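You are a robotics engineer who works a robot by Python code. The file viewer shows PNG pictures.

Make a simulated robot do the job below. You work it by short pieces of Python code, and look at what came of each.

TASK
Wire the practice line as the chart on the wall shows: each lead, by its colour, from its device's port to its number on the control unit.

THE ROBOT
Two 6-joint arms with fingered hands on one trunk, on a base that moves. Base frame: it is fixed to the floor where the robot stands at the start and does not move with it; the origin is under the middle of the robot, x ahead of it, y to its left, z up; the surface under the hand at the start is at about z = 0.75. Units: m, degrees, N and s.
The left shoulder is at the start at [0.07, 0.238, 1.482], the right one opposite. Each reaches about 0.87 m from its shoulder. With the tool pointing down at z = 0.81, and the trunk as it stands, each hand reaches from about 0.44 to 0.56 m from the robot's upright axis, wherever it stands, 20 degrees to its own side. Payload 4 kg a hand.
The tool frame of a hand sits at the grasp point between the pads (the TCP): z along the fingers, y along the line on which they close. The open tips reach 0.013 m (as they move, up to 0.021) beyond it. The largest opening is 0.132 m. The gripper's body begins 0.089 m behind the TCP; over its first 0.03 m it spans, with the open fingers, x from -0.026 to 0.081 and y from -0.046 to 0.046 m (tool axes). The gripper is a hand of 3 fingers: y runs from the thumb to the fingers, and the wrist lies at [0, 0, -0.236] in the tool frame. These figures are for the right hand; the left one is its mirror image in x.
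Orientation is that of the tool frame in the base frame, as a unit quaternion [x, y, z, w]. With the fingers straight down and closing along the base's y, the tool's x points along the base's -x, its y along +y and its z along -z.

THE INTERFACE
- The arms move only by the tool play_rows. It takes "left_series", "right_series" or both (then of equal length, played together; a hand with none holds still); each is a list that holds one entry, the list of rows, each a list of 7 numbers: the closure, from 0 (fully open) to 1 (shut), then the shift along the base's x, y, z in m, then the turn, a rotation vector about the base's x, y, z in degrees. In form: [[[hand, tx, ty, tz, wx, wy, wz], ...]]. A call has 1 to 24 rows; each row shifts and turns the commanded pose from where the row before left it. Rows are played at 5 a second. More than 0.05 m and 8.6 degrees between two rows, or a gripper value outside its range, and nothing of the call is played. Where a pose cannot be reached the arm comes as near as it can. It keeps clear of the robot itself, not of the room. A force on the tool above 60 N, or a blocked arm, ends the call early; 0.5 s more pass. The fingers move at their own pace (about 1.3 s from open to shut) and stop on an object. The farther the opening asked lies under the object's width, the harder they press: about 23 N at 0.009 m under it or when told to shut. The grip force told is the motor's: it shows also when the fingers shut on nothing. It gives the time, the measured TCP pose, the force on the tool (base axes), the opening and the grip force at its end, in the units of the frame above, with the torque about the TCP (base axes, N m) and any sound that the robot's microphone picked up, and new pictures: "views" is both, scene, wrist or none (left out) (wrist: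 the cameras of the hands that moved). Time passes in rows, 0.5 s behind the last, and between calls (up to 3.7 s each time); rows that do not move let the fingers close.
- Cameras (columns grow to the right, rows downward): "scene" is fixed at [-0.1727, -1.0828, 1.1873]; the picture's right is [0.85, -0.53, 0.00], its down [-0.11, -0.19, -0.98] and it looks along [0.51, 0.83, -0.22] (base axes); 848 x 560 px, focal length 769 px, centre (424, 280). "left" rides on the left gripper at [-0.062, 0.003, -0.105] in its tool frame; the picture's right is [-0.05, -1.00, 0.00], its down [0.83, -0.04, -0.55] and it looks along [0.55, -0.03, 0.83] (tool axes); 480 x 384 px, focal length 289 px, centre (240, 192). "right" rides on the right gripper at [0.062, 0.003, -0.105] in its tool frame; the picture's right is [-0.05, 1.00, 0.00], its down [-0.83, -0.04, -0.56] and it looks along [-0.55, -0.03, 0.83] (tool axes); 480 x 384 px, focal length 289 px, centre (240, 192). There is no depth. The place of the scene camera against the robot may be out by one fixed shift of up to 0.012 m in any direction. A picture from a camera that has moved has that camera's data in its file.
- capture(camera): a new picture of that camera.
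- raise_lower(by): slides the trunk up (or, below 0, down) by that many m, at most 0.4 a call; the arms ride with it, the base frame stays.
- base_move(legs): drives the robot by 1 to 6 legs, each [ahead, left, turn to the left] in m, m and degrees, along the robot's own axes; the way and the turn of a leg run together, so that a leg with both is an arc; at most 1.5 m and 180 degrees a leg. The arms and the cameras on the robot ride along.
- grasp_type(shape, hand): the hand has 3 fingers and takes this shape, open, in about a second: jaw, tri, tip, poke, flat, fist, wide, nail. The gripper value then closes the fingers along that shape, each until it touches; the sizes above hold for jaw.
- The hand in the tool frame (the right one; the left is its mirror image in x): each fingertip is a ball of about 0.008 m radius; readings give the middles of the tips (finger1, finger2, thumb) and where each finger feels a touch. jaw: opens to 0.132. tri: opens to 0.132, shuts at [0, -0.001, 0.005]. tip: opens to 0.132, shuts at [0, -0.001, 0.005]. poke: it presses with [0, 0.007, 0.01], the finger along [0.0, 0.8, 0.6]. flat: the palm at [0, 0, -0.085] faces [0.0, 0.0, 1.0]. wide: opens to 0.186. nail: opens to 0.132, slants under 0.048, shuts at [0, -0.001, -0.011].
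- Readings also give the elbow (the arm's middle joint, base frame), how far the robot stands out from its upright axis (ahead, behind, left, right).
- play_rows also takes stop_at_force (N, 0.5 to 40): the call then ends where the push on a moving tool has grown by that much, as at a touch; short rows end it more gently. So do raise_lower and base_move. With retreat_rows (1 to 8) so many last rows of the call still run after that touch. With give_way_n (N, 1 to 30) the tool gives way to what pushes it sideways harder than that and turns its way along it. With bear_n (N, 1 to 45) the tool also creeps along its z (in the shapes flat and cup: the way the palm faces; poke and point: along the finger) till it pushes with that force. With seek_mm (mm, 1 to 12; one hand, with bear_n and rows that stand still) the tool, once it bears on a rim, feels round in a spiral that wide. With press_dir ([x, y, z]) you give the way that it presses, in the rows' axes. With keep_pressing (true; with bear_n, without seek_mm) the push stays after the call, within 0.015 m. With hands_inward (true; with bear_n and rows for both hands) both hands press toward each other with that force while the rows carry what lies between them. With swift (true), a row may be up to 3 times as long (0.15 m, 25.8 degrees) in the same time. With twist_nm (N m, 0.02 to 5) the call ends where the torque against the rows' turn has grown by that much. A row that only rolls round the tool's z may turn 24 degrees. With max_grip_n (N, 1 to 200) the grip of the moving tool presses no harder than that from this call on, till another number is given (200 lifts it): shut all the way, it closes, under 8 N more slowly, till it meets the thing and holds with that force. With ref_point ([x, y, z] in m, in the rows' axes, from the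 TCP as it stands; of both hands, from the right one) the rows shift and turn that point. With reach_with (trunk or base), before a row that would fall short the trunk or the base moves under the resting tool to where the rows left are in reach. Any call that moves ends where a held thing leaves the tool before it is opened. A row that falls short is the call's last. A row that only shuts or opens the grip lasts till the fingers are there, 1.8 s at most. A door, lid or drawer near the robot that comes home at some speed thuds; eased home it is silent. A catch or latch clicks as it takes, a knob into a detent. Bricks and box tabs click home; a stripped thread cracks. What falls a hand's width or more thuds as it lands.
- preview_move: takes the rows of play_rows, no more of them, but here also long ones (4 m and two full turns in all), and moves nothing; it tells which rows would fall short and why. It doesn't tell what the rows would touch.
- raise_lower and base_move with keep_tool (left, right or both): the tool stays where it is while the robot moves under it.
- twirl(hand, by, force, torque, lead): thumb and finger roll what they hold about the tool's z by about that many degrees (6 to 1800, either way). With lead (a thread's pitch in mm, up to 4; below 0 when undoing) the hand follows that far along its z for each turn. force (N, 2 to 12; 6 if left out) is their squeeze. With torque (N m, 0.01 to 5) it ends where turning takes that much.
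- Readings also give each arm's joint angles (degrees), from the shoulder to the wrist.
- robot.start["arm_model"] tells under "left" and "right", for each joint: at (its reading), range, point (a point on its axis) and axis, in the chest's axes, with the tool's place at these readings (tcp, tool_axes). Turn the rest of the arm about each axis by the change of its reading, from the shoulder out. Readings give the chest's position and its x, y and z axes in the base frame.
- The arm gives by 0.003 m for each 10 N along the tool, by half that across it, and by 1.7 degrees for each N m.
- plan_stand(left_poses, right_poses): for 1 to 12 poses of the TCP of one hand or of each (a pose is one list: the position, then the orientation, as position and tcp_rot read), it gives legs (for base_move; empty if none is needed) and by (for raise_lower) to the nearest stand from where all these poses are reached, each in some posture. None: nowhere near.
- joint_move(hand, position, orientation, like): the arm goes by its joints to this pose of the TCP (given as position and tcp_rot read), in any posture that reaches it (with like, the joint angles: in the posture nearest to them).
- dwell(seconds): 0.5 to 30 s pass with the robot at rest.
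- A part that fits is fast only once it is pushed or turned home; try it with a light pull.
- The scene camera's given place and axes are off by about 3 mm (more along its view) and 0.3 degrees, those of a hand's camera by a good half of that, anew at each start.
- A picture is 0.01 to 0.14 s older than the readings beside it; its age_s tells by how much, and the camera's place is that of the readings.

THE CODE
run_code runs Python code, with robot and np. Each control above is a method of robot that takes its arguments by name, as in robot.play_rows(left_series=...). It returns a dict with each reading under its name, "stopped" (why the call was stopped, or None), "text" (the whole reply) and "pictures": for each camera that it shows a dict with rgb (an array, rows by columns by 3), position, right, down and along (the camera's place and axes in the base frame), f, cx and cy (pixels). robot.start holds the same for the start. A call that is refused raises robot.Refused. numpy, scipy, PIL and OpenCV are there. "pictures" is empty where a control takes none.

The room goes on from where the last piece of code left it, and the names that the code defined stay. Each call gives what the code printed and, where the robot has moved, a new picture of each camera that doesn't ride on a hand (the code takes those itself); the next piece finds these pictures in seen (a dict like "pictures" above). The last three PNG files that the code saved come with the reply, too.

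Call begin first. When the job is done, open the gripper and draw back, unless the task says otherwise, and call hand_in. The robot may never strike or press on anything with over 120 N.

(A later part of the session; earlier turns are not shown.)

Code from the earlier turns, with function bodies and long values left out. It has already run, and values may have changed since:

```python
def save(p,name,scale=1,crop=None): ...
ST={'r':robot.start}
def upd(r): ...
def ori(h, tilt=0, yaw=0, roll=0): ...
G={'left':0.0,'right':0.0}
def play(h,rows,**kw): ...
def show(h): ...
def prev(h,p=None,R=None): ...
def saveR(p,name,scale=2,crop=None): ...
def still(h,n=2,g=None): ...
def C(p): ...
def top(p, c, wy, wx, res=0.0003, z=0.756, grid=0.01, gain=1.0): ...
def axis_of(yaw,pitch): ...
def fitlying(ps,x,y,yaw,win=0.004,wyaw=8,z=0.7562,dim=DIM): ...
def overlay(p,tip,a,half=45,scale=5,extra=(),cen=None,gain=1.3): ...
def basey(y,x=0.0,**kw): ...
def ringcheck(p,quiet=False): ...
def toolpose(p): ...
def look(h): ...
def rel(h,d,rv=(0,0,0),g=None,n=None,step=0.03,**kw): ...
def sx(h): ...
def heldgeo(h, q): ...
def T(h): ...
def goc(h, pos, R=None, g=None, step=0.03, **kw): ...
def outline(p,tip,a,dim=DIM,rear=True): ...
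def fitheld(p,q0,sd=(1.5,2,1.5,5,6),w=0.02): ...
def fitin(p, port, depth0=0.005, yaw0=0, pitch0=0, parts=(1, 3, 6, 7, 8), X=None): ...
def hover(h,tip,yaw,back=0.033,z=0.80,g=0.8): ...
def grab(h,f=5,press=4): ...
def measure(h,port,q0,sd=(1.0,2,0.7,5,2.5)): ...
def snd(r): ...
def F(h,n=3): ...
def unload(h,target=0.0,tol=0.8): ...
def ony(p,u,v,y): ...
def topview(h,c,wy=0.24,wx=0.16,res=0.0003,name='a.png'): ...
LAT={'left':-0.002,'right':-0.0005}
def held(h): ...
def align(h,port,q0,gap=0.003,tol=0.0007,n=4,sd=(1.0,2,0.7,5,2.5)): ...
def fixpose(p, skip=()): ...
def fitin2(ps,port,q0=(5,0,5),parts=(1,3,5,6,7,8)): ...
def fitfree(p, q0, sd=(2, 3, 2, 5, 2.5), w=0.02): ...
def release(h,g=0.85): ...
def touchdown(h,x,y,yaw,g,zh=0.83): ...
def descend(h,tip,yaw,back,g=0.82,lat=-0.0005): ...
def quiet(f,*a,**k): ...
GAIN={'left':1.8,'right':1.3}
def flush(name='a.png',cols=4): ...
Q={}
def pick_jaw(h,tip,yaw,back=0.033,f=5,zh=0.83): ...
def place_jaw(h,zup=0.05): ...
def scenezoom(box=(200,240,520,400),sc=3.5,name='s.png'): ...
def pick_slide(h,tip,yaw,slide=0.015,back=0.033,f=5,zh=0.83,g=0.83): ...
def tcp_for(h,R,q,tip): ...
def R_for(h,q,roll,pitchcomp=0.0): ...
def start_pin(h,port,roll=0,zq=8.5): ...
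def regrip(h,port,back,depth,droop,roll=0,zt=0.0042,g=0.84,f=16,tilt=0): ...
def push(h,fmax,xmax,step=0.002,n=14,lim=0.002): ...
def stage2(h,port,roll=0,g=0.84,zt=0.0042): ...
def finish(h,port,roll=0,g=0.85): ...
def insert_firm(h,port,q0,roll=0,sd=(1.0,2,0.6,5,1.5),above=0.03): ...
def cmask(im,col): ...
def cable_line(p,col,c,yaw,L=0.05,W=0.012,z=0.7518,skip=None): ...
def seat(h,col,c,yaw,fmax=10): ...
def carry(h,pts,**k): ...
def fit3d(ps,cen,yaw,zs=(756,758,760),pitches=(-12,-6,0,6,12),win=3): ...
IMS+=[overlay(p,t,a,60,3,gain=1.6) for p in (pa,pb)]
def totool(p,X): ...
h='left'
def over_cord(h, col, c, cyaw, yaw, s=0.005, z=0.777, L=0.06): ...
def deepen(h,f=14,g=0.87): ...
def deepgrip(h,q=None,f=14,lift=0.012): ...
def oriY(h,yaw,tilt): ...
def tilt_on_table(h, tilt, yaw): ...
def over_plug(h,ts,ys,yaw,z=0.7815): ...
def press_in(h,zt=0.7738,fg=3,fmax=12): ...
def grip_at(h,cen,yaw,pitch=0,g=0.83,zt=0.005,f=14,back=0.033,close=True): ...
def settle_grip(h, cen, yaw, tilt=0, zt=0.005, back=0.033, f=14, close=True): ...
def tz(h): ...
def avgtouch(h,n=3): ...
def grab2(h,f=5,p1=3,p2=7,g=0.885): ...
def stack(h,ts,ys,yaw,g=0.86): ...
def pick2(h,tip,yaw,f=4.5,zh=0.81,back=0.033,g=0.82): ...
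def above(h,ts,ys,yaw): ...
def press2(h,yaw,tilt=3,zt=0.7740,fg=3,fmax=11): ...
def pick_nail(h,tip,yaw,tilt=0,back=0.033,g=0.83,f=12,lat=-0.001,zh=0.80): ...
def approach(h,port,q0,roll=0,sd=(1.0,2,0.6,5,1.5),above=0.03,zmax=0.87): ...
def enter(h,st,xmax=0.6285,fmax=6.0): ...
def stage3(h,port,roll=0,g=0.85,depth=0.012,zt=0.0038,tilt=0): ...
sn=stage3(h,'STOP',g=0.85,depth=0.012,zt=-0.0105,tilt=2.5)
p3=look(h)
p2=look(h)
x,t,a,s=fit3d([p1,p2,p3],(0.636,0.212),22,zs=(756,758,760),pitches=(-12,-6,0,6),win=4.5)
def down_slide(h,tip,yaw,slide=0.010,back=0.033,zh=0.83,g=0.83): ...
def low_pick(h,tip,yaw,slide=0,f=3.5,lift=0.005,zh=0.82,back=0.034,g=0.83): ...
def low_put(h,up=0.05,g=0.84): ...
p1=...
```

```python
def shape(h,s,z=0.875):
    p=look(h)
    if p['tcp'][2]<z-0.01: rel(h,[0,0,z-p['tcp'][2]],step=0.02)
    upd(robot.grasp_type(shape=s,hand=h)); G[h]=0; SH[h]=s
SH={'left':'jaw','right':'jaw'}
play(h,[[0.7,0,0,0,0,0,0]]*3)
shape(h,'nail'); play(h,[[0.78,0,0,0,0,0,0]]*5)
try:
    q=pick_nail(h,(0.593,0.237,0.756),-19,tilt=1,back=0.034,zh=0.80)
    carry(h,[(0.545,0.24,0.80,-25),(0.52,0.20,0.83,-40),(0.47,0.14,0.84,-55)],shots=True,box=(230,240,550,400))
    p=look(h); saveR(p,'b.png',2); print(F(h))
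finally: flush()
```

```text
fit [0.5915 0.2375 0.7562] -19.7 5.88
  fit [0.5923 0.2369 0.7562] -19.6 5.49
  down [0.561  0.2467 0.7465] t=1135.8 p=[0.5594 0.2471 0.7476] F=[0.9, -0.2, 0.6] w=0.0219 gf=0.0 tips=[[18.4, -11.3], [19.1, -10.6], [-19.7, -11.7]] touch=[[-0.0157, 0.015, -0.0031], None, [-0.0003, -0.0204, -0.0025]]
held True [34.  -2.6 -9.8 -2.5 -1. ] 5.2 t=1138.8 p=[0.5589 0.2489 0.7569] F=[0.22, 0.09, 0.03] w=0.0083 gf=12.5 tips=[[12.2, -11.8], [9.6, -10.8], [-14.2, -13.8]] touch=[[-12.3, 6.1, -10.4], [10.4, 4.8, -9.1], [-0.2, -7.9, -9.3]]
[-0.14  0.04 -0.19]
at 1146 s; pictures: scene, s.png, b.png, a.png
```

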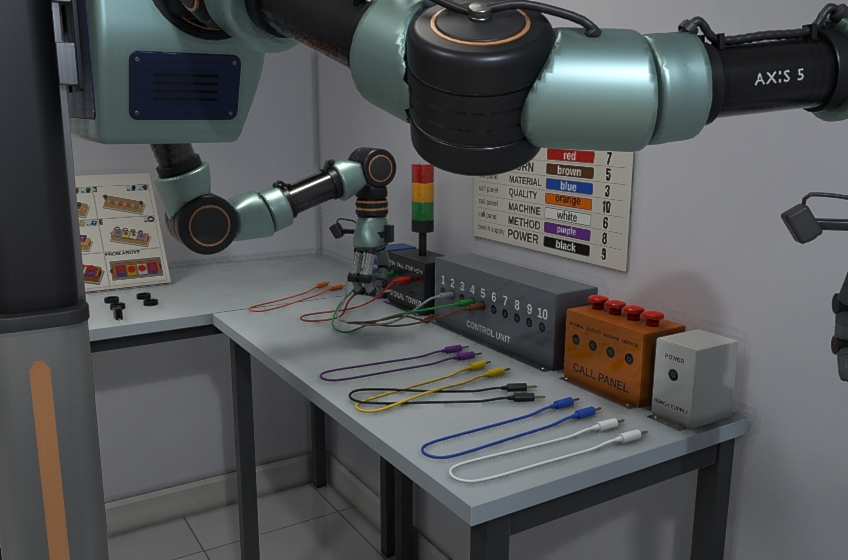

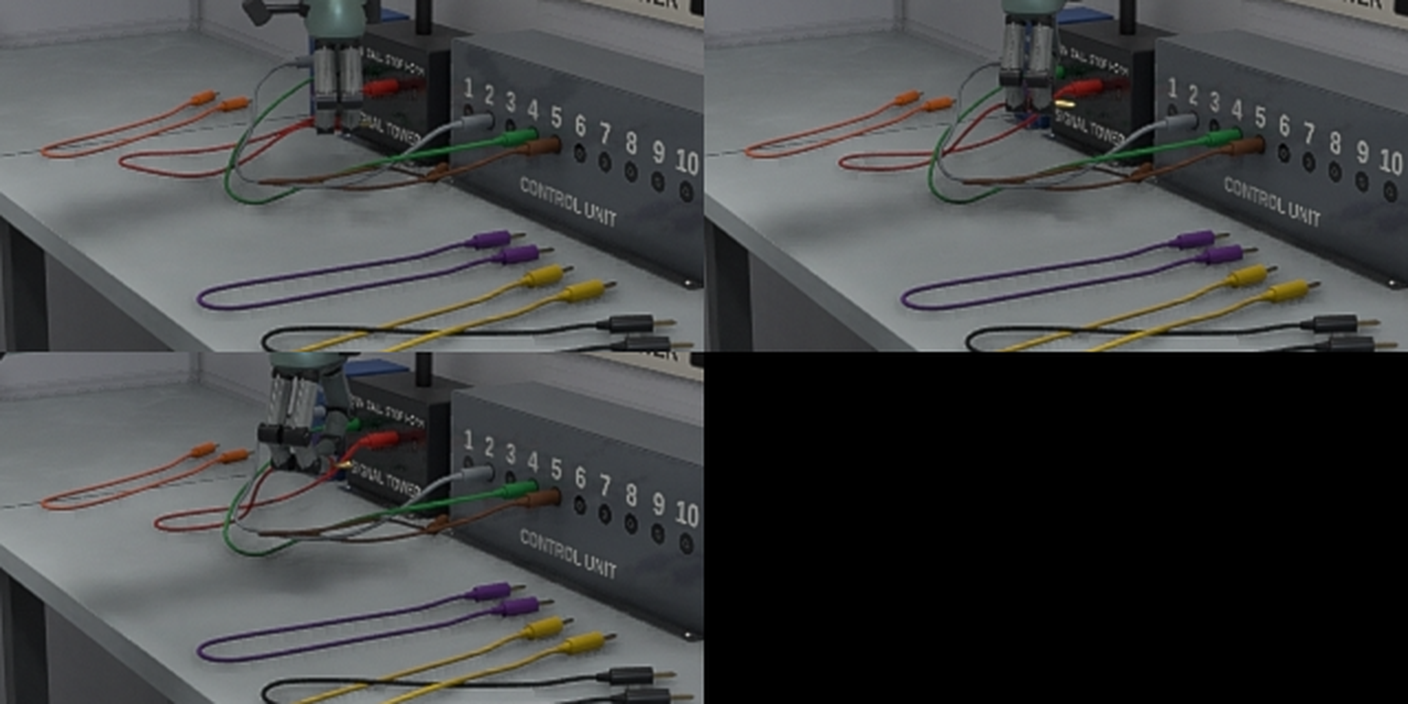

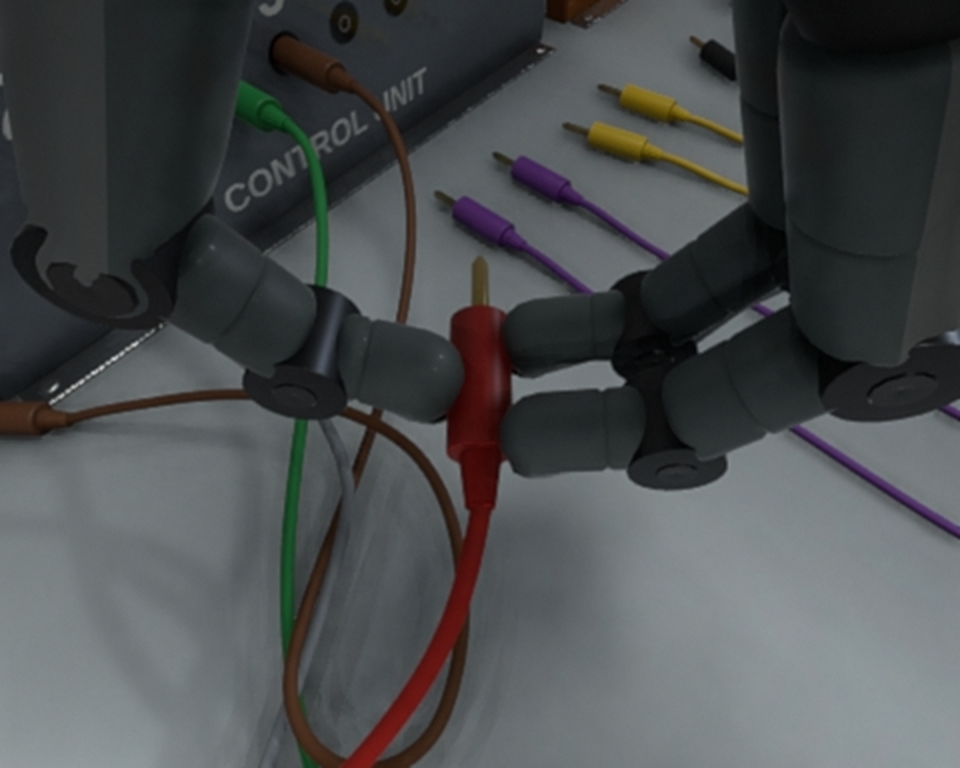

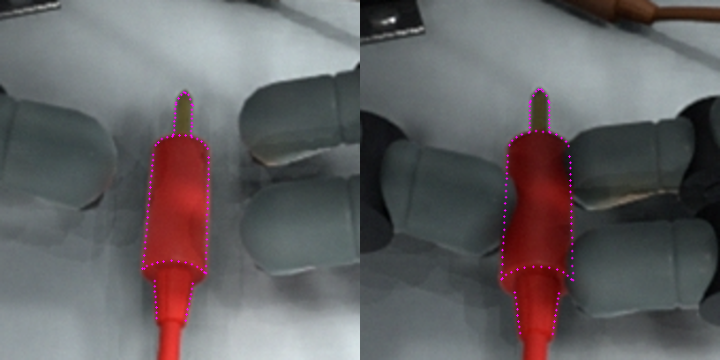

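```python
basey(-0.22); print(held(h),F(h))
carry(h,[(0.52,0.0,0.84,-30),(0.575,-0.02,0.835,-5)],shots=True,box=(230,240,550,400)); print(F(h))
p=look(h); q,t,a,s=fitheld(p,Q[h]); print(np.round(q,1),s)
st=approach(h,'7',q,above=0.015); flush()
```

```text
base [0.0019, -0.215, 0.5] None
True [-0.15  0.28 -0.01]
[-0.16 -0.24 -0.2 ]
[33.2 -3.  -8.5 -3.   8.8] 5.017071688591745
  align [33.4 -2.9 -8.1 -2.4  8.3] d [8.1 0.3 1.7] ax [-0.6 -0.4] 5.28 0.83
  align [33.3 -2.8 -7.9 -2.5  7.7] d [ 4.8 -0.3 -0.9] ax [-0.5 -1.1] 5.06 0.81
  align [33.3 -2.8 -8.  -2.4  7.5] d [ 2.5 -0.4 -0.4] ax [-0.5 -1.2] 5.08 0.73
at 1158 s; pictures: scene, s.png, a.png
```

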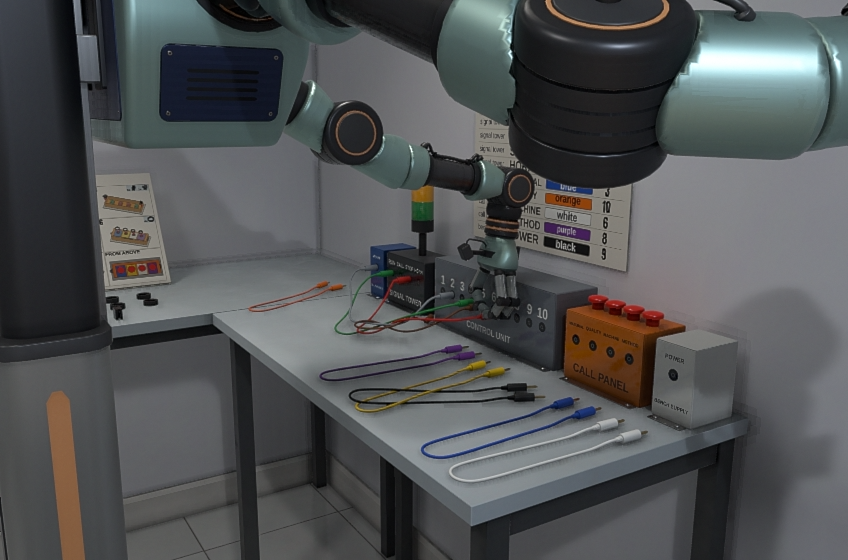

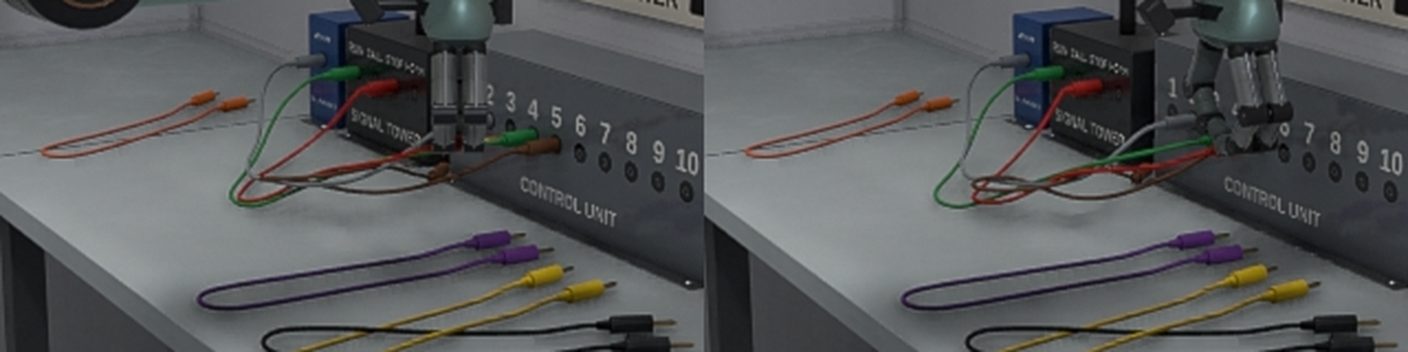

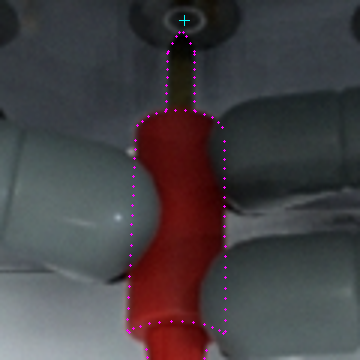

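```python
Q[h]=st[1]
rel(h,[-0.02,0,0.012],step=0.008)
carry(h,[(0.53,0.0,0.82,-30),(0.48,0.025,0.79,-65)],step=0.01)
p=over_cord(h,'purple',(0.475,0.024),-4,-74,s=0.005,z=0.762)
r=quiet(rel,h,[0,0,-0.016],n=10,stop_at_force=1.5); p=look(h); print(p['tcp'],T(h))
play(h,[[0.84,0,0,0,0,0,0]]*3); rel(h,[0,0,0.03],step=0.008); still(h,1); pa=look(h); saveR(pa,'b.png',2)
```

```text
cord [0.475  0.0239 0.7518] -3.8 (23, (np.float64(-0.0599), np.float64(-0.046700000000000005))) err -0.2
[0.4705 0.0295 0.7524] t=1167.0 p=[0.4711 0.0295 0.7531] F=[-0.7, -0.3, 1.0] w=0.0047 gf=11.8 tips=[[10.2, -10.8], [9.1, -11.9], [-12.7, -11.5]] touch=[[-12.4, 5.6, -7.6], [11.1, 4.6, -9.4], [1.5, -6.8, -8.1]]
at 1170 s; pictures: scene, b.png
```

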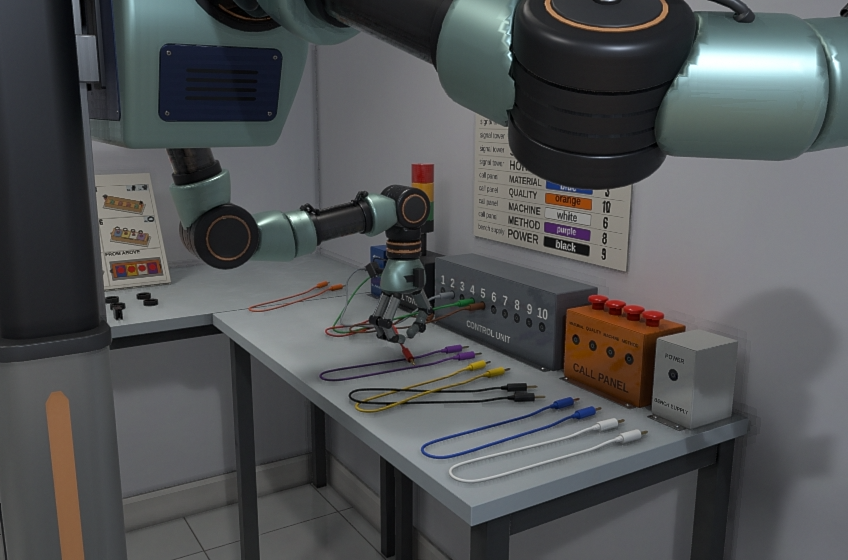

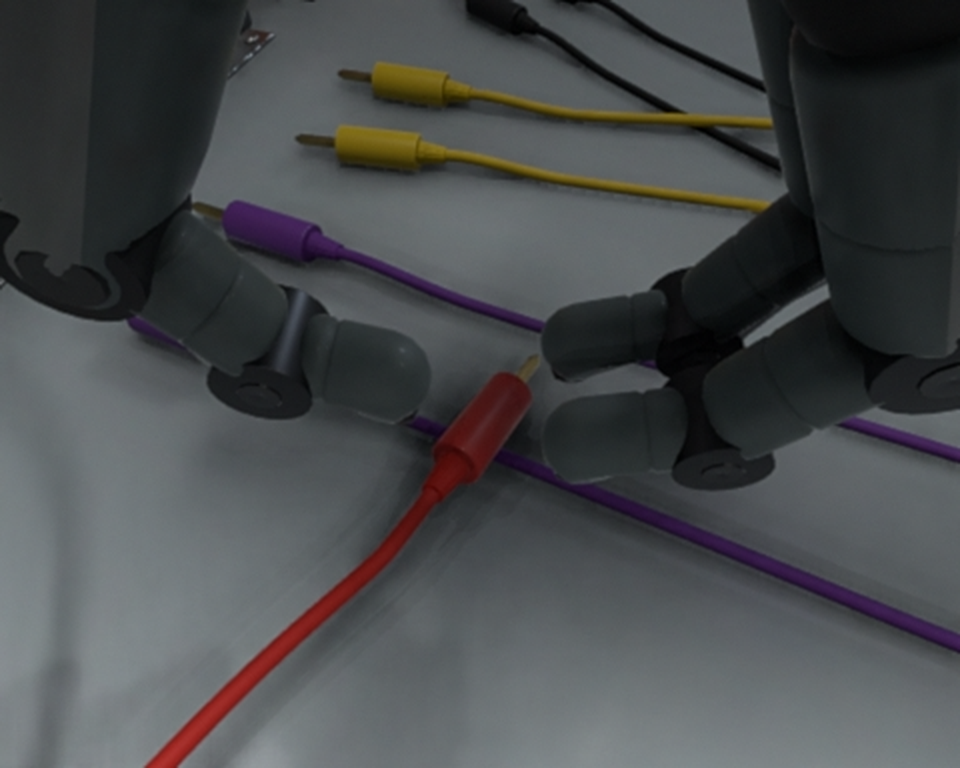

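```python
shape(h,'jaw')
goc(h,[0.47,0.03,0.83],ori(h,0,-70),g=0.3); still(h,1); pb=look(h)
goc(h,[0.47,-0.01,0.83],ori(h,0,-70),g=0.3); still(h,1); pc_=look(h)
goc(h,[0.46,0.02,0.84],ori(h,0,-20),g=0.3); still(h,1); pd=look(h); saveR(pd,'b.png',2)
best=None
for cen in ((0.465,0.028),(0.465,0.02)):
    x,t,a,s=fit3d([pb,pc_,pd],cen,-103,zs=(760,764,768),pitches=(-36,-27,-18,-9),win=4.5); print(np.round(x,1),s,t)
    if best is None or s>best[3]: best=(x,t,a,s)
x,t,a,s=best
for p in (pb,pc_,pd): IMS.append(overlay(p,t,a,60,3,gain=GAIN[h]))
flush(); scenezoom((310,280,490,390),5)
```

```text
[474.8  20.9 760.7 -99.7 -15.8] 5.527291774749756 [ 0.4694 -0.0104  0.7517]
[474.8  20.9 760.7 -99.7 -15.8] 5.527275562286377 [ 0.4694 -0.0104  0.7517]
at 1178 s; pictures: scene, b.png, a.png, s.png
```

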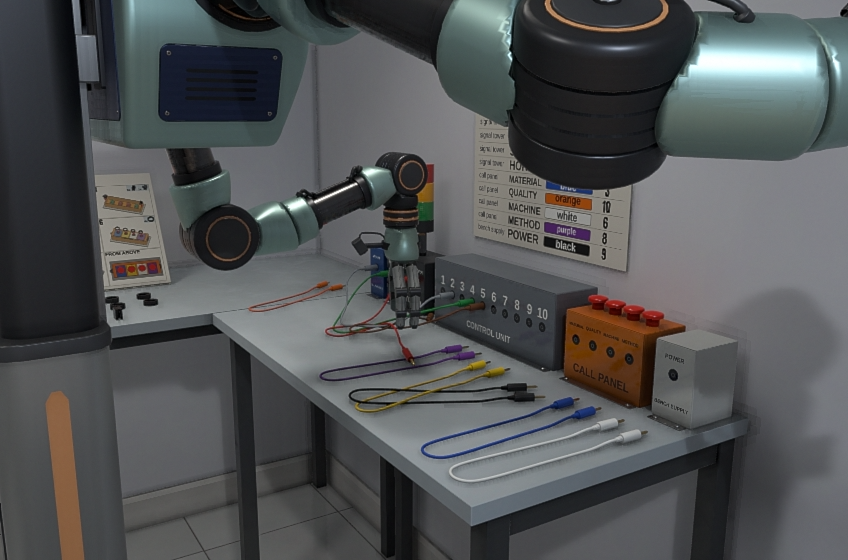

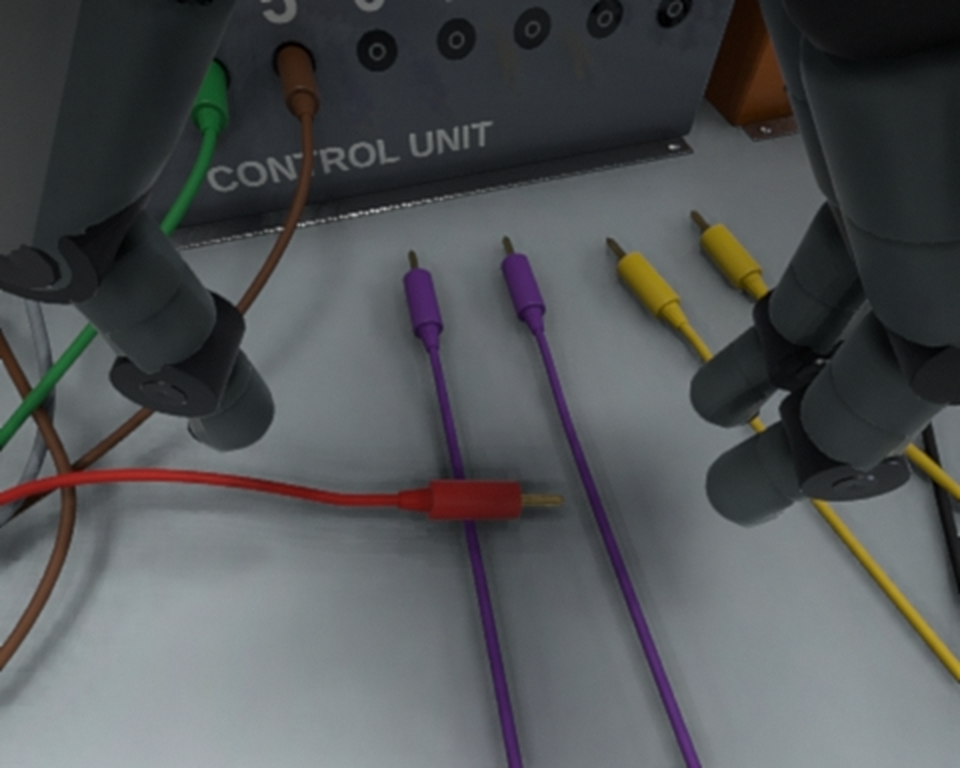

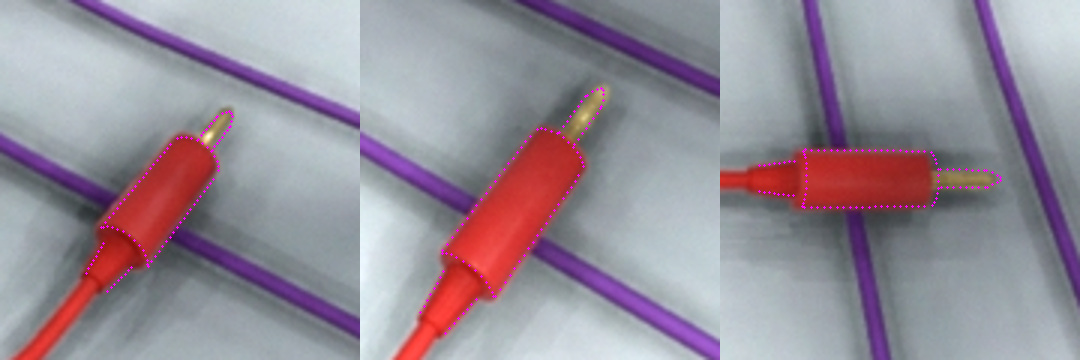

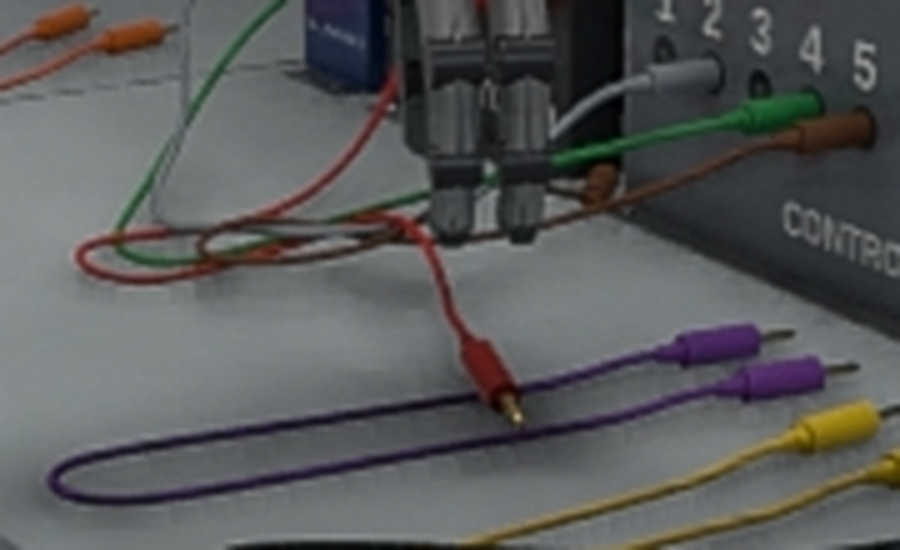

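```python
goc(h,[0.473,0.012,0.81],ori(h,-5,-72),g=0.76); show(h)
for yw in (-80,-88,-96):
    print(yw); prev(h,np.array([0.473,0.012,0.77]),ori(h,-11,yw))
print([ (j['range']) for j in robot.start['arm_model']['left']['joints']] if 'joints' in robot.start['arm_model']['left'] else robot.start['arm_model']['left'])
```

```text
left p [0.4732 0.011  0.8085] F [-0.7, -0.6, -1.0] T [0.0, 0.02, 0.0] w 0.0318 gf 0.2 J [12.0, -4.5, 0.0, 90.9, -9.3, -104.8, -163.4]
-80
every row is in reach
left fingertips at the last pose, as now bent (base frame): [[0.448, 0.021, 0.769], [0.451, -0.002, 0.764], [0.497, 0.017, 0.768]]
-88
left hand would fall short: row 2 (row 2: joint 6 at its end (1 is at the shoulder); short by 0.011 m and 7.0 degrees; another posture of the arm reaches the last pose; with reach_with the robot looks for a place from which the rows are in reach)
left fingertips at the last pose, as now bent (base frame): [[0.45, 0.024, 0.769], [0.449, 0.001, 0.764], [0.498, 0.014, 0.768]]
-96
left hand would fall short: row 1, 2 (row 1: joint 6 at its end (1 is at the shoulder); short by 0.004 m and 3.0 degrees; another posture of the arm reaches the last pose; with reach_with the robot looks for a place from which the rows are in reach)
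left fingertips at the last pose, as now bent (base frame): [[0.451, 0.027, 0.769], [0.448, 0.004, 0.764], [0.498, 0.01, 0.768]]
{'at': [27.47, 10.91, 0.0, 87.67, 10.69, -115.06, 89.5], 'range': [[-66.0, 170.0], [-23.0, 147.0], [0.0, 0.0], [2.0, 144.0], [-164.0, 164.0], [-115.0, 115.0], [-172.0, 172.0]], 'point': [[0.0653, 0.1669, 0.0008], [0.0653, 0.2367, 0.0008], [0.1091, 0.255, -0.0828], [0.2379, 0.2975, -0.2641], [0.3417, 0.304, -0.2474], [0.5355, 0.3056, -0.1555], [0.5358, 0.3056, -0.2105]], 'axis': [[0.0, -1.0, -0.0007], [0.8858, -0.0003, 0.4641], [0.0, 0.0, 0.0], [0.0878, -0.9818, -0.1683], [-0.9036, -0.0074, -0.4283], [0.0086, -1.0, -0.0007], [-0.0053, -0.0008, 1.0]], 'slides': [False, False, False, False, False, False, False], 'tcp': [0.5367, 0.3057, -0.3919], 'tool_axes': [[-1.0, 0.0002, -0.0053], [0.0002, 1.0, 0.0008], [0.0053, 0.0008, -1.0]]}
at 1180 s; pictures: scene
```

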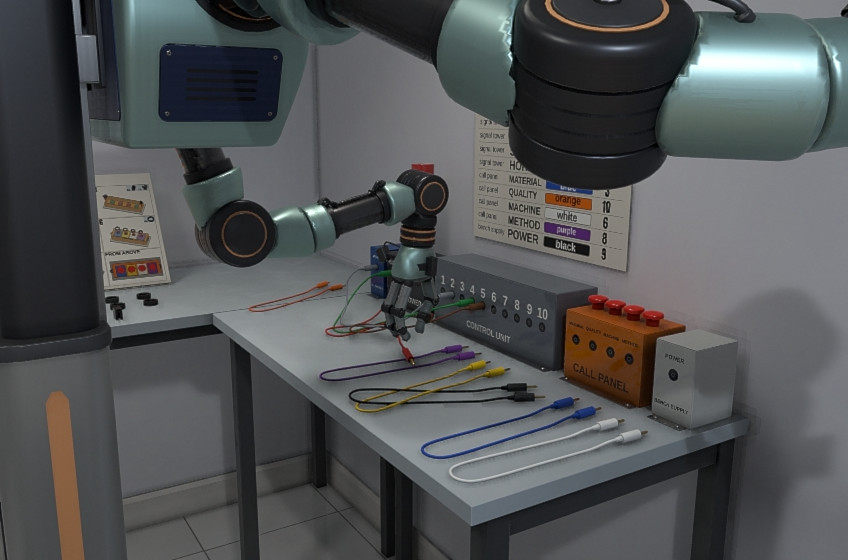

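```python
R=ori(h,-7,-79); a=axis_of(-79,0)
c=np.array([0.4748,0.0209,0.7607])-R.apply([0,LAT[h],0.005]); P=c+a*0.008
goc(h,[P[0],P[1],0.79],R,g=0.79); still(h,2); goc(h,[P[0],P[1],0.772],R,step=0.006,stop_at_force=2); still(h,1); goc(h,[P[0],P[1],0.770],R,n=1)
quiet(rel,h,[0,0,-0.008],n=8,stop_at_force=1.5); p=look(h); print(p['tcp'],T(h)); IMS.append(np.clip(p['rgb'][::-1,::-1][100:300,140:340]*1.7,0,255).astype(np.uint8))
rel(h,[0,0,0.0004],n=1); rel(h,-a*0.008,step=0.002); play(h,[[0.83,0,0,0,0,0,0]]*2); quiet(rel,h,[0,0,-0.004],n=4,stop_at_force=1.5)
p=look(h); print(p['tcp'],T(h)); q,t,a_,s=fitfree(p,[33,-2,5,15,-8],sd=(3,3,1.5,8,5)); print(np.round(q,1),s); IMS.append(overlay(p,t,a_,75,2.4,gain=GAIN[h])); flush()
```

```text
[0.4752 0.0113 0.766 ] t=1184.9 p=[0.4756 0.0121 0.7681] F=[-0.9, -1.2, 2.3] w=0.0257 gf=0.1 tips=[[21.9, 6.4], [22.1, 6.3], [-23.1, 3.6]] touch=None
[0.4729 0.0198 0.7667] t=1188.6 p=[0.4726 0.021  0.7665] F=[-0.7, -0.8, 0.2] w=0.0223 gf=0.1 tips=[[18.8, 4.9], [18.9, 5.1], [-20.9, 4.2]] touch=None
[32.7 -2.5  5.3 20.4 -8.1] 5.618208009843068
at 1189 s; pictures: scene, a.png
```

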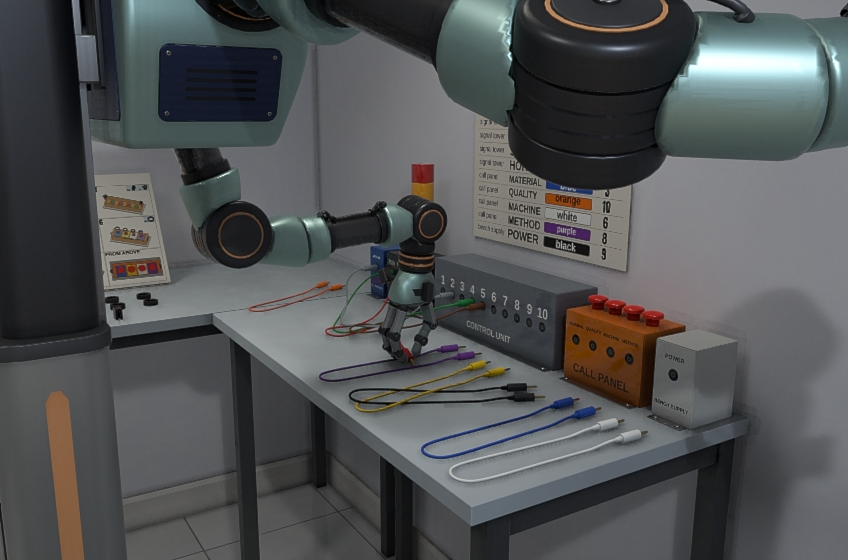

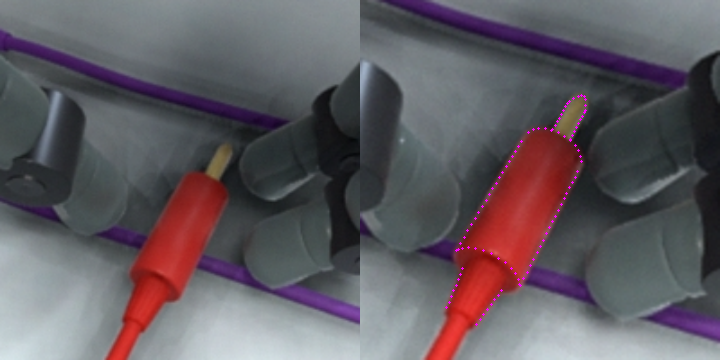

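```python
rel(h,-a*0.001,n=1)
play(h,[[1,0,0,0,0,0,0]]*3,max_grip_n=4); p=look(h); q,t,a_,s=fitheld(p,[33,-2,5.3,0,-8],sd=(2,2,1.2,8,4)); print(np.round(q,1),s,T(h)); IMS.append(overlay(p,t,a_,75,2.4,gain=GAIN[h]))
if held(h) and abs(q[3])<7:
    q=deepgrip(h,q)
    if held(h):
        carry(h,[(0.49,0.015,0.80,-60),(0.53,0.0,0.825,-30),(0.575,-0.02,0.84,-5)],step=0.01)
        still(h,1); p=look(h); q,t,a_,s=fitheld(p,Q[h]); print(np.round(q,1),s,T(h)); IMS.append(overlay(p,t,a_,75,2.4,gain=GAIN[h])); Q[h]=q
flush()
```

```text
[32.3 -2.8  5.3  6.2 -5.8] 5.248492763266042 t=1190.5 p=[0.4734 0.0217 0.7679] F=[0.67, 0.03, 1.83] w=0.0053 gf=4.1 tips=[[9.9, 5.9], [12.3, 4.8], [-13.9, 4.7]] touch=[[-10.9, 4.0, 5.9], [12.2, 6.1, 7.8], [-1.3, -7.9, 6.5]]
   t=1191.4 p=[0.4729 0.0216 0.7675] F=[1.1, 0.79, 1.82] w=0.0053 gf=14.2 tips=[[9.9, 5.9], [10.9, 5.4], [-12.6, 4.3]] touch=[[-11.2, 4.6, 6.8], [12.7, 6.0, 7.8], [-1.0, -7.7, 6.1]]
  deep True [32.3 -1.9  5.3  5.3 -5.7] 5.24 t=1192.7 p=[0.4731 0.0229 0.7798] F=[0.39, 0.44, -0.3] w=0.0052 gf=13.9 tips=[[9.9, 5.9], [10.9, 5.4], [-12.6, 4.3]] touch=[[-11.4, 4.9, 7.1], [11.9, 5.5, 7.7], [-0.9, -6.5, 5.9]]
[32.5 -1.6  6.9  4.7 -3.8] 4.924347767666543 t=1197.7 p=[ 0.5745 -0.0217  0.8396] F=[0.35, 0.49, -0.13] w=0.0052 gf=14.0 tips=[[9.9, 5.9], [10.9, 5.4], [-11.4, 4.2]] touch=[[-11.0, 4.9, 8.3], [12.3, 5.5, 6.8], [-0.9, -6.2, 6.2]]
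at 1198 s; pictures: scene, a.png
```

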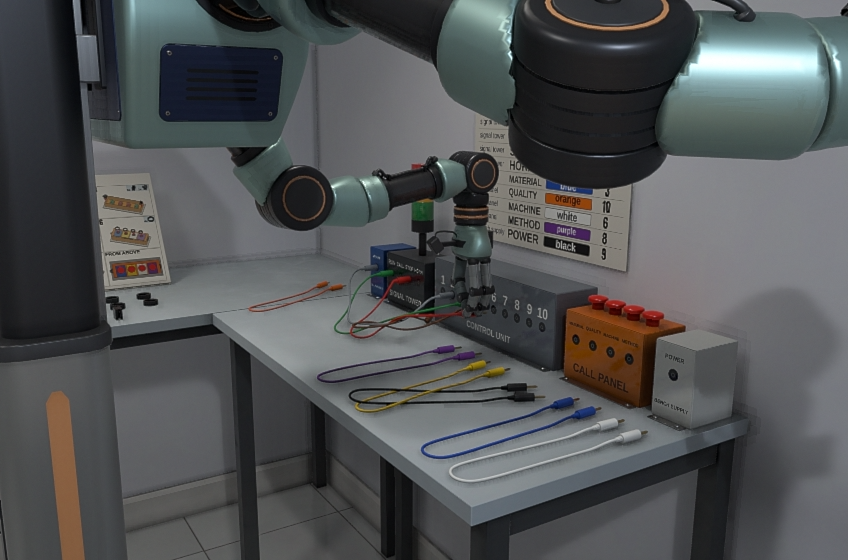

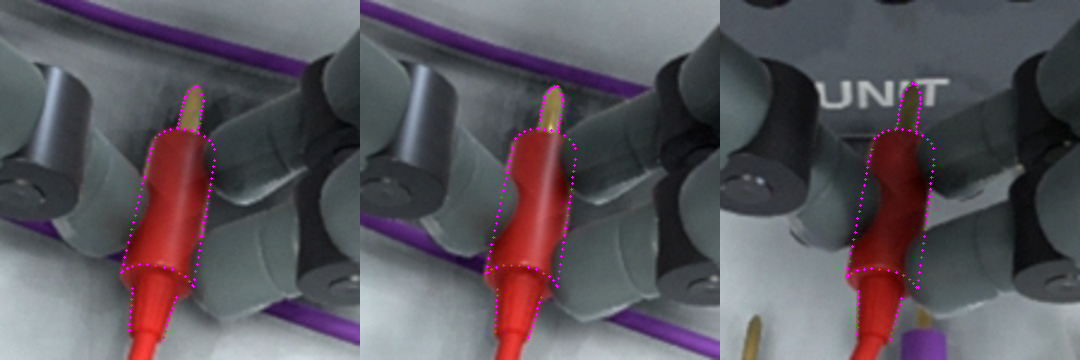

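```python
q0=Q[h].copy(); q0[2]=7.2
st=approach(h,'7',q0,above=0.012,sd=(1.0,2,0.8,5,2)); print(tz(h),ST['r'][h+'_gripper_width'])
sn,dep=enter(h,st,xmax=0.6285,fmax=5.5); print(T(h)); flush()
```

```text
align [32.7 -1.9  7.5  4.9 -3.3] d [ 8.4 -1.1  2.3] ax [-0.6  0.5] 4.93 0.96
  align [32.7 -1.9  7.6  4.9 -3.4] d [ 4.5 -0.4 -1.3] ax [-0.4  0.2] 4.84 0.91
  align [32.6 -1.9  7.5  4.9 -3.5] d [ 3.3 -0.4 -0.7] ax [-0.5  0.2] 4.82 0.87
[6.7, 7.4, 6.5] 0.0051
   push [-0.44 -0.31  0.41] 0.6191 14.1 
   push [-2.15 -0.03  0.27] 0.6211 14.3 
   push [-3.34 -0.15  0.65] 0.6222 14.2 
   push [-3.26 -0.06 -0.24] 0.6248 14.1 
   push [-3.02  0.14  0.21] 0.6272 13.7 
   push [-5.18  0.1   0.72] 0.6288 14.2 
  depth 11.7
  in hand [32.5 -2.1  8.1  4.4 -2.4]
t=1209.7 p=[ 0.6288 -0.0248  0.8302] F=[-5.18, 0.1, 0.72] w=0.0049 gf=14.2 tips=[[8.3, 5.4], [10.9, 5.4], [-11.4, 4.2]] touch=[[-11.4, 3.9, 7.8], [12.1, 5.3, 6.8], [-0.9, -6.1, 7.0]]
at 1210 s; pictures: scene, a.png
```

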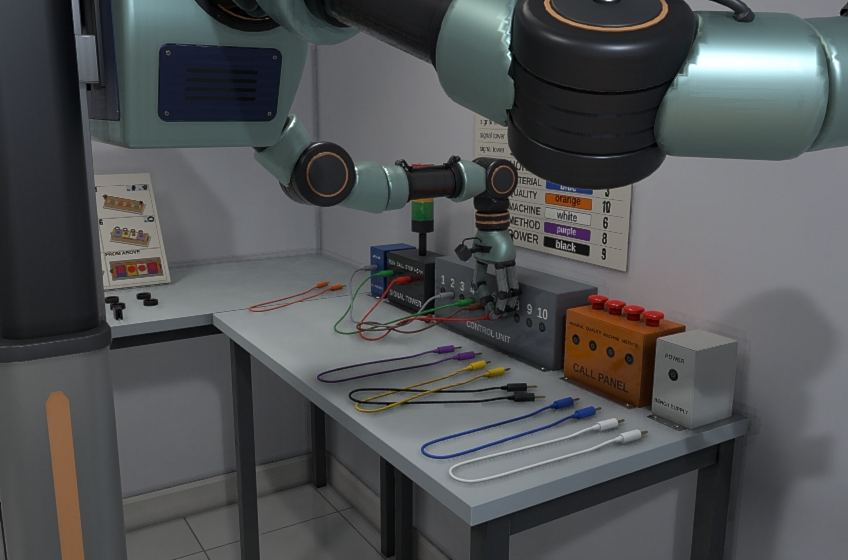

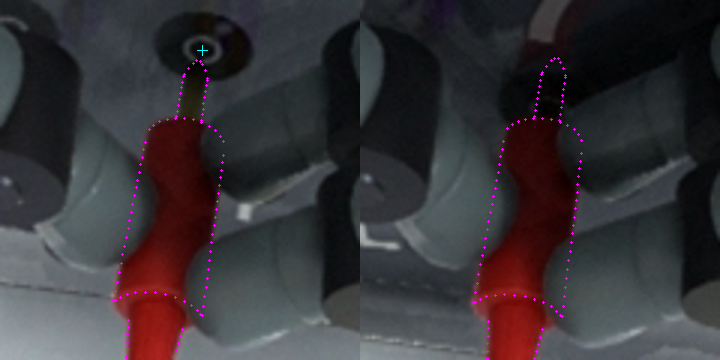

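```python
unload(h,0,1.0)
sn=stage3(h,'7',g=0.85,depth=0.012)
if sn: finish(h,'7')
flush()
```

```text
regrip [40.  -3.   3.5  1.4  1. ] 5.64 tcp [ 0.6202 -0.0247  0.8247] e [-0.4 -1.   1.2]
  regrip [40.3 -2.1  2.9  1.4  1.5] 5.61 tcp [ 0.621  -0.0241  0.8231] e [-0.1 -0.1 -0.4]
   t=1216.0 p=[ 0.6206 -0.024   0.8233] F=[-0.39, 0.16, 0.03] w=0.0075 gf=15.5 tips=[[9.0, 4.6], [12.2, 4.9], [-12.6, 4.1]] touch=[[-8.1, 6.2, 3.5], [12.2, 7.3, 3.6], [-0.5, -6.3, 2.8]]
   push [-3.96  0.38  0.19] 0.6209 20.1 
   push [-6.7  -0.01 -0.15] 0.622 20.0 
   push [-9.34  0.15  0.54] 0.6229 20.2 
   push [-10.53  -0.48   0.11] 0.6233 20.1 
   push [-9.55  0.12 -0.41] 0.6268 19.9 ['heard: snap']
  SNAP, seated [-13.68   1.53   0.33] [ 0.6296 -0.0237  0.8222]
  final depth/yaw/pitch [20.2 -0.3  4.6] 5.92
at 1232 s; pictures: scene, a.png
```

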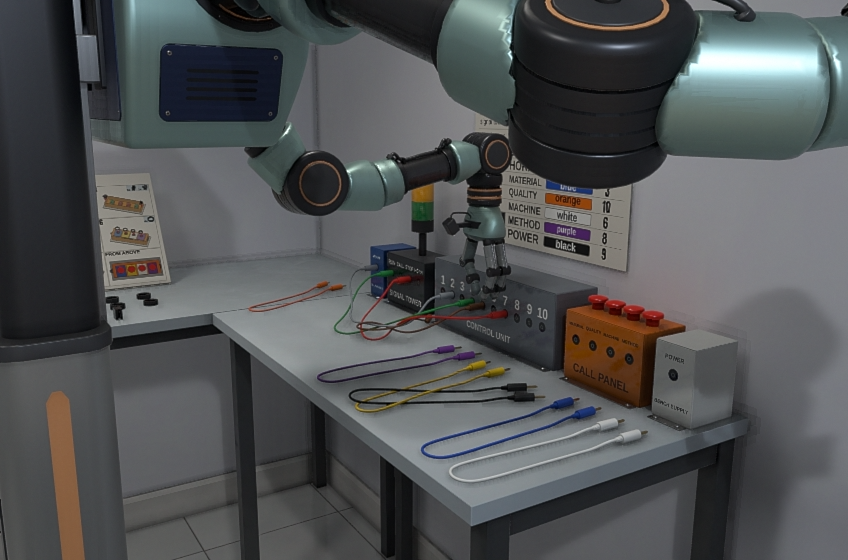

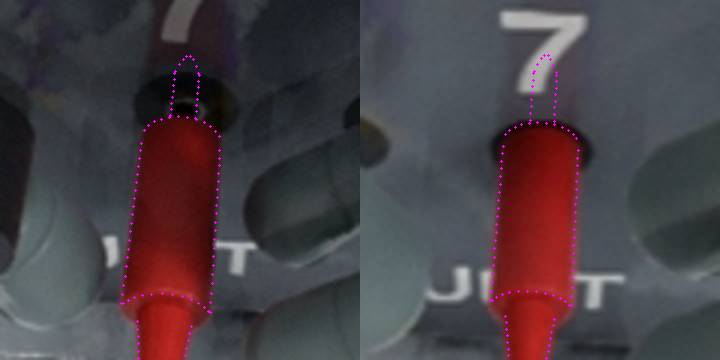

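```python
goc(h,[0.54,0.02,0.875],ori(h,0,0),g=0.3); still(h,1); p0=look(h); saveR(p0,'c.png',2)
basey(-0.11)
goc(h,[0.57,0.20,0.875],ori(h,0,0),g=0.0); still(h,2)
p1=look(h); saveR(p1,'a.png',2)
goc(h,[0.46,0.17,0.875],ori(h,0,0),g=0.0); still(h,2)
p2=look(h); saveR(p2,'b.png',2)
```

```text
base [-0.0017, -0.1122, -0.4] None
at 1239 s; pictures: scene, c.png, a.png, b.png
```

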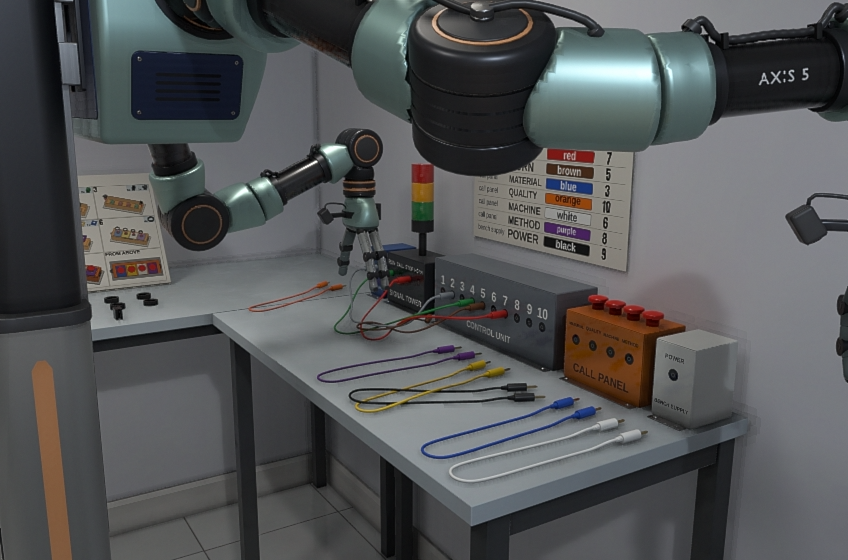

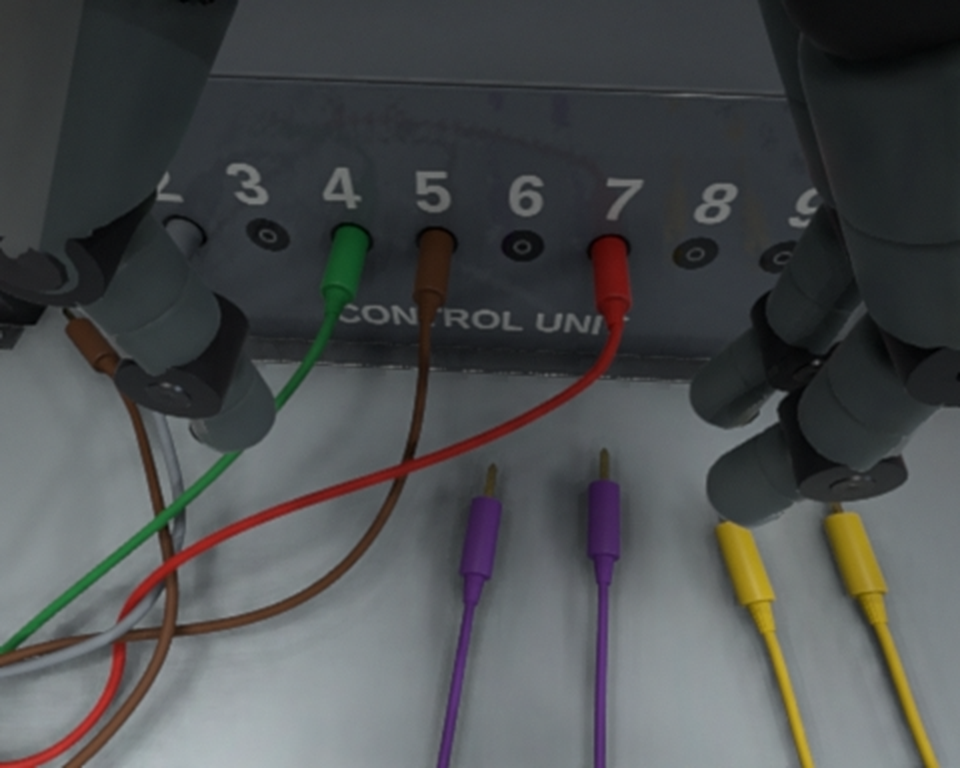

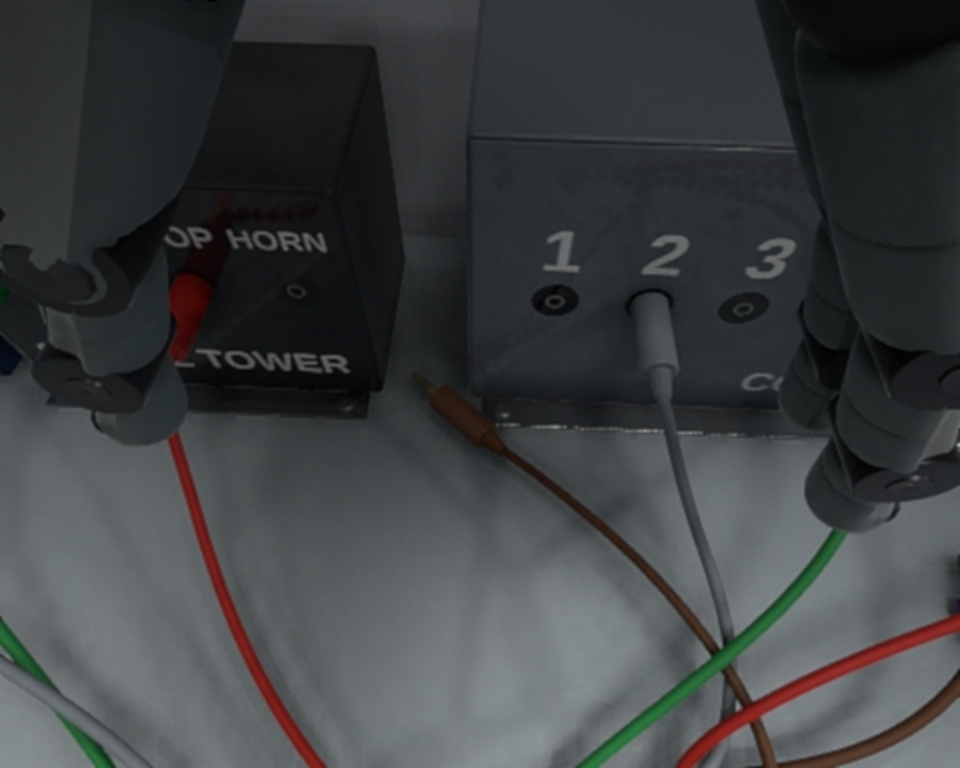

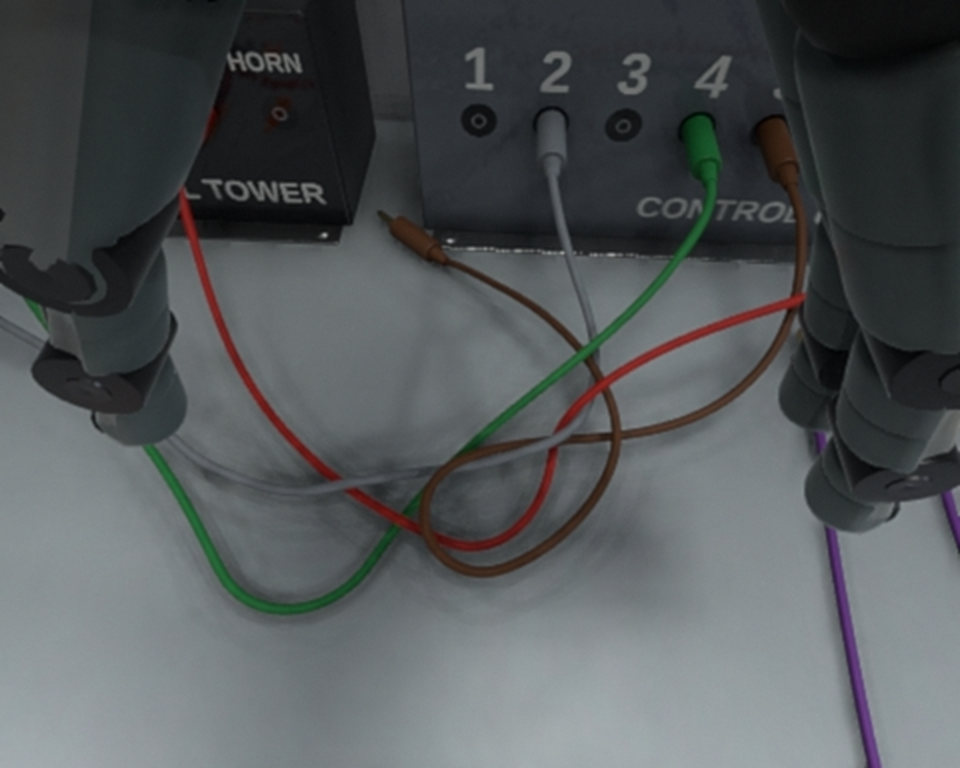

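```python
x,t,a,s=fit3d([p1,p2],(0.638,0.216),45,zs=(756,758),pitches=(-6,0,6),win=4.5); print(np.round(x,1),s,t); neck=t-a*0.058; print(neck)
goc(h,[0.58,0.235,0.875],ori(h,0,8),g=0.3); still(h,3); tips=np.array(ST['r'][h+'_fingertips']); print(tips)
R=ori(h,2,8); ff=np.array([0.6225,0.186,0.7585]); 
i=int(np.argmax(tips[:2,0]*sx(h))); P=ff-R.apply(tips[i]); print(P)
goc(h,[P[0],P[1],0.85],R,step=0.015); still(h,1); p=look(h); saveR(p,'a.png',2); save(top(p,(0.61,0.21),0.12,0.10,0.0002,z=0.758,gain=1.8),'b.png'); scenezoom((350,200,490,340),6)
```

```text
[639.5 215.6 755.1  48.6  -0. ] 4.515071246973524 [0.6613 0.2403 0.7551]
[0.6229 0.1968 0.7551]
[[-0.0122  0.054   0.0067]
 [ 0.0117  0.0537  0.0047]
 [ 0.     -0.0547  0.0047]]
[0.6033 0.2375 0.7628]
at 1243 s; pictures: scene, a.png, b.png, s.png
```

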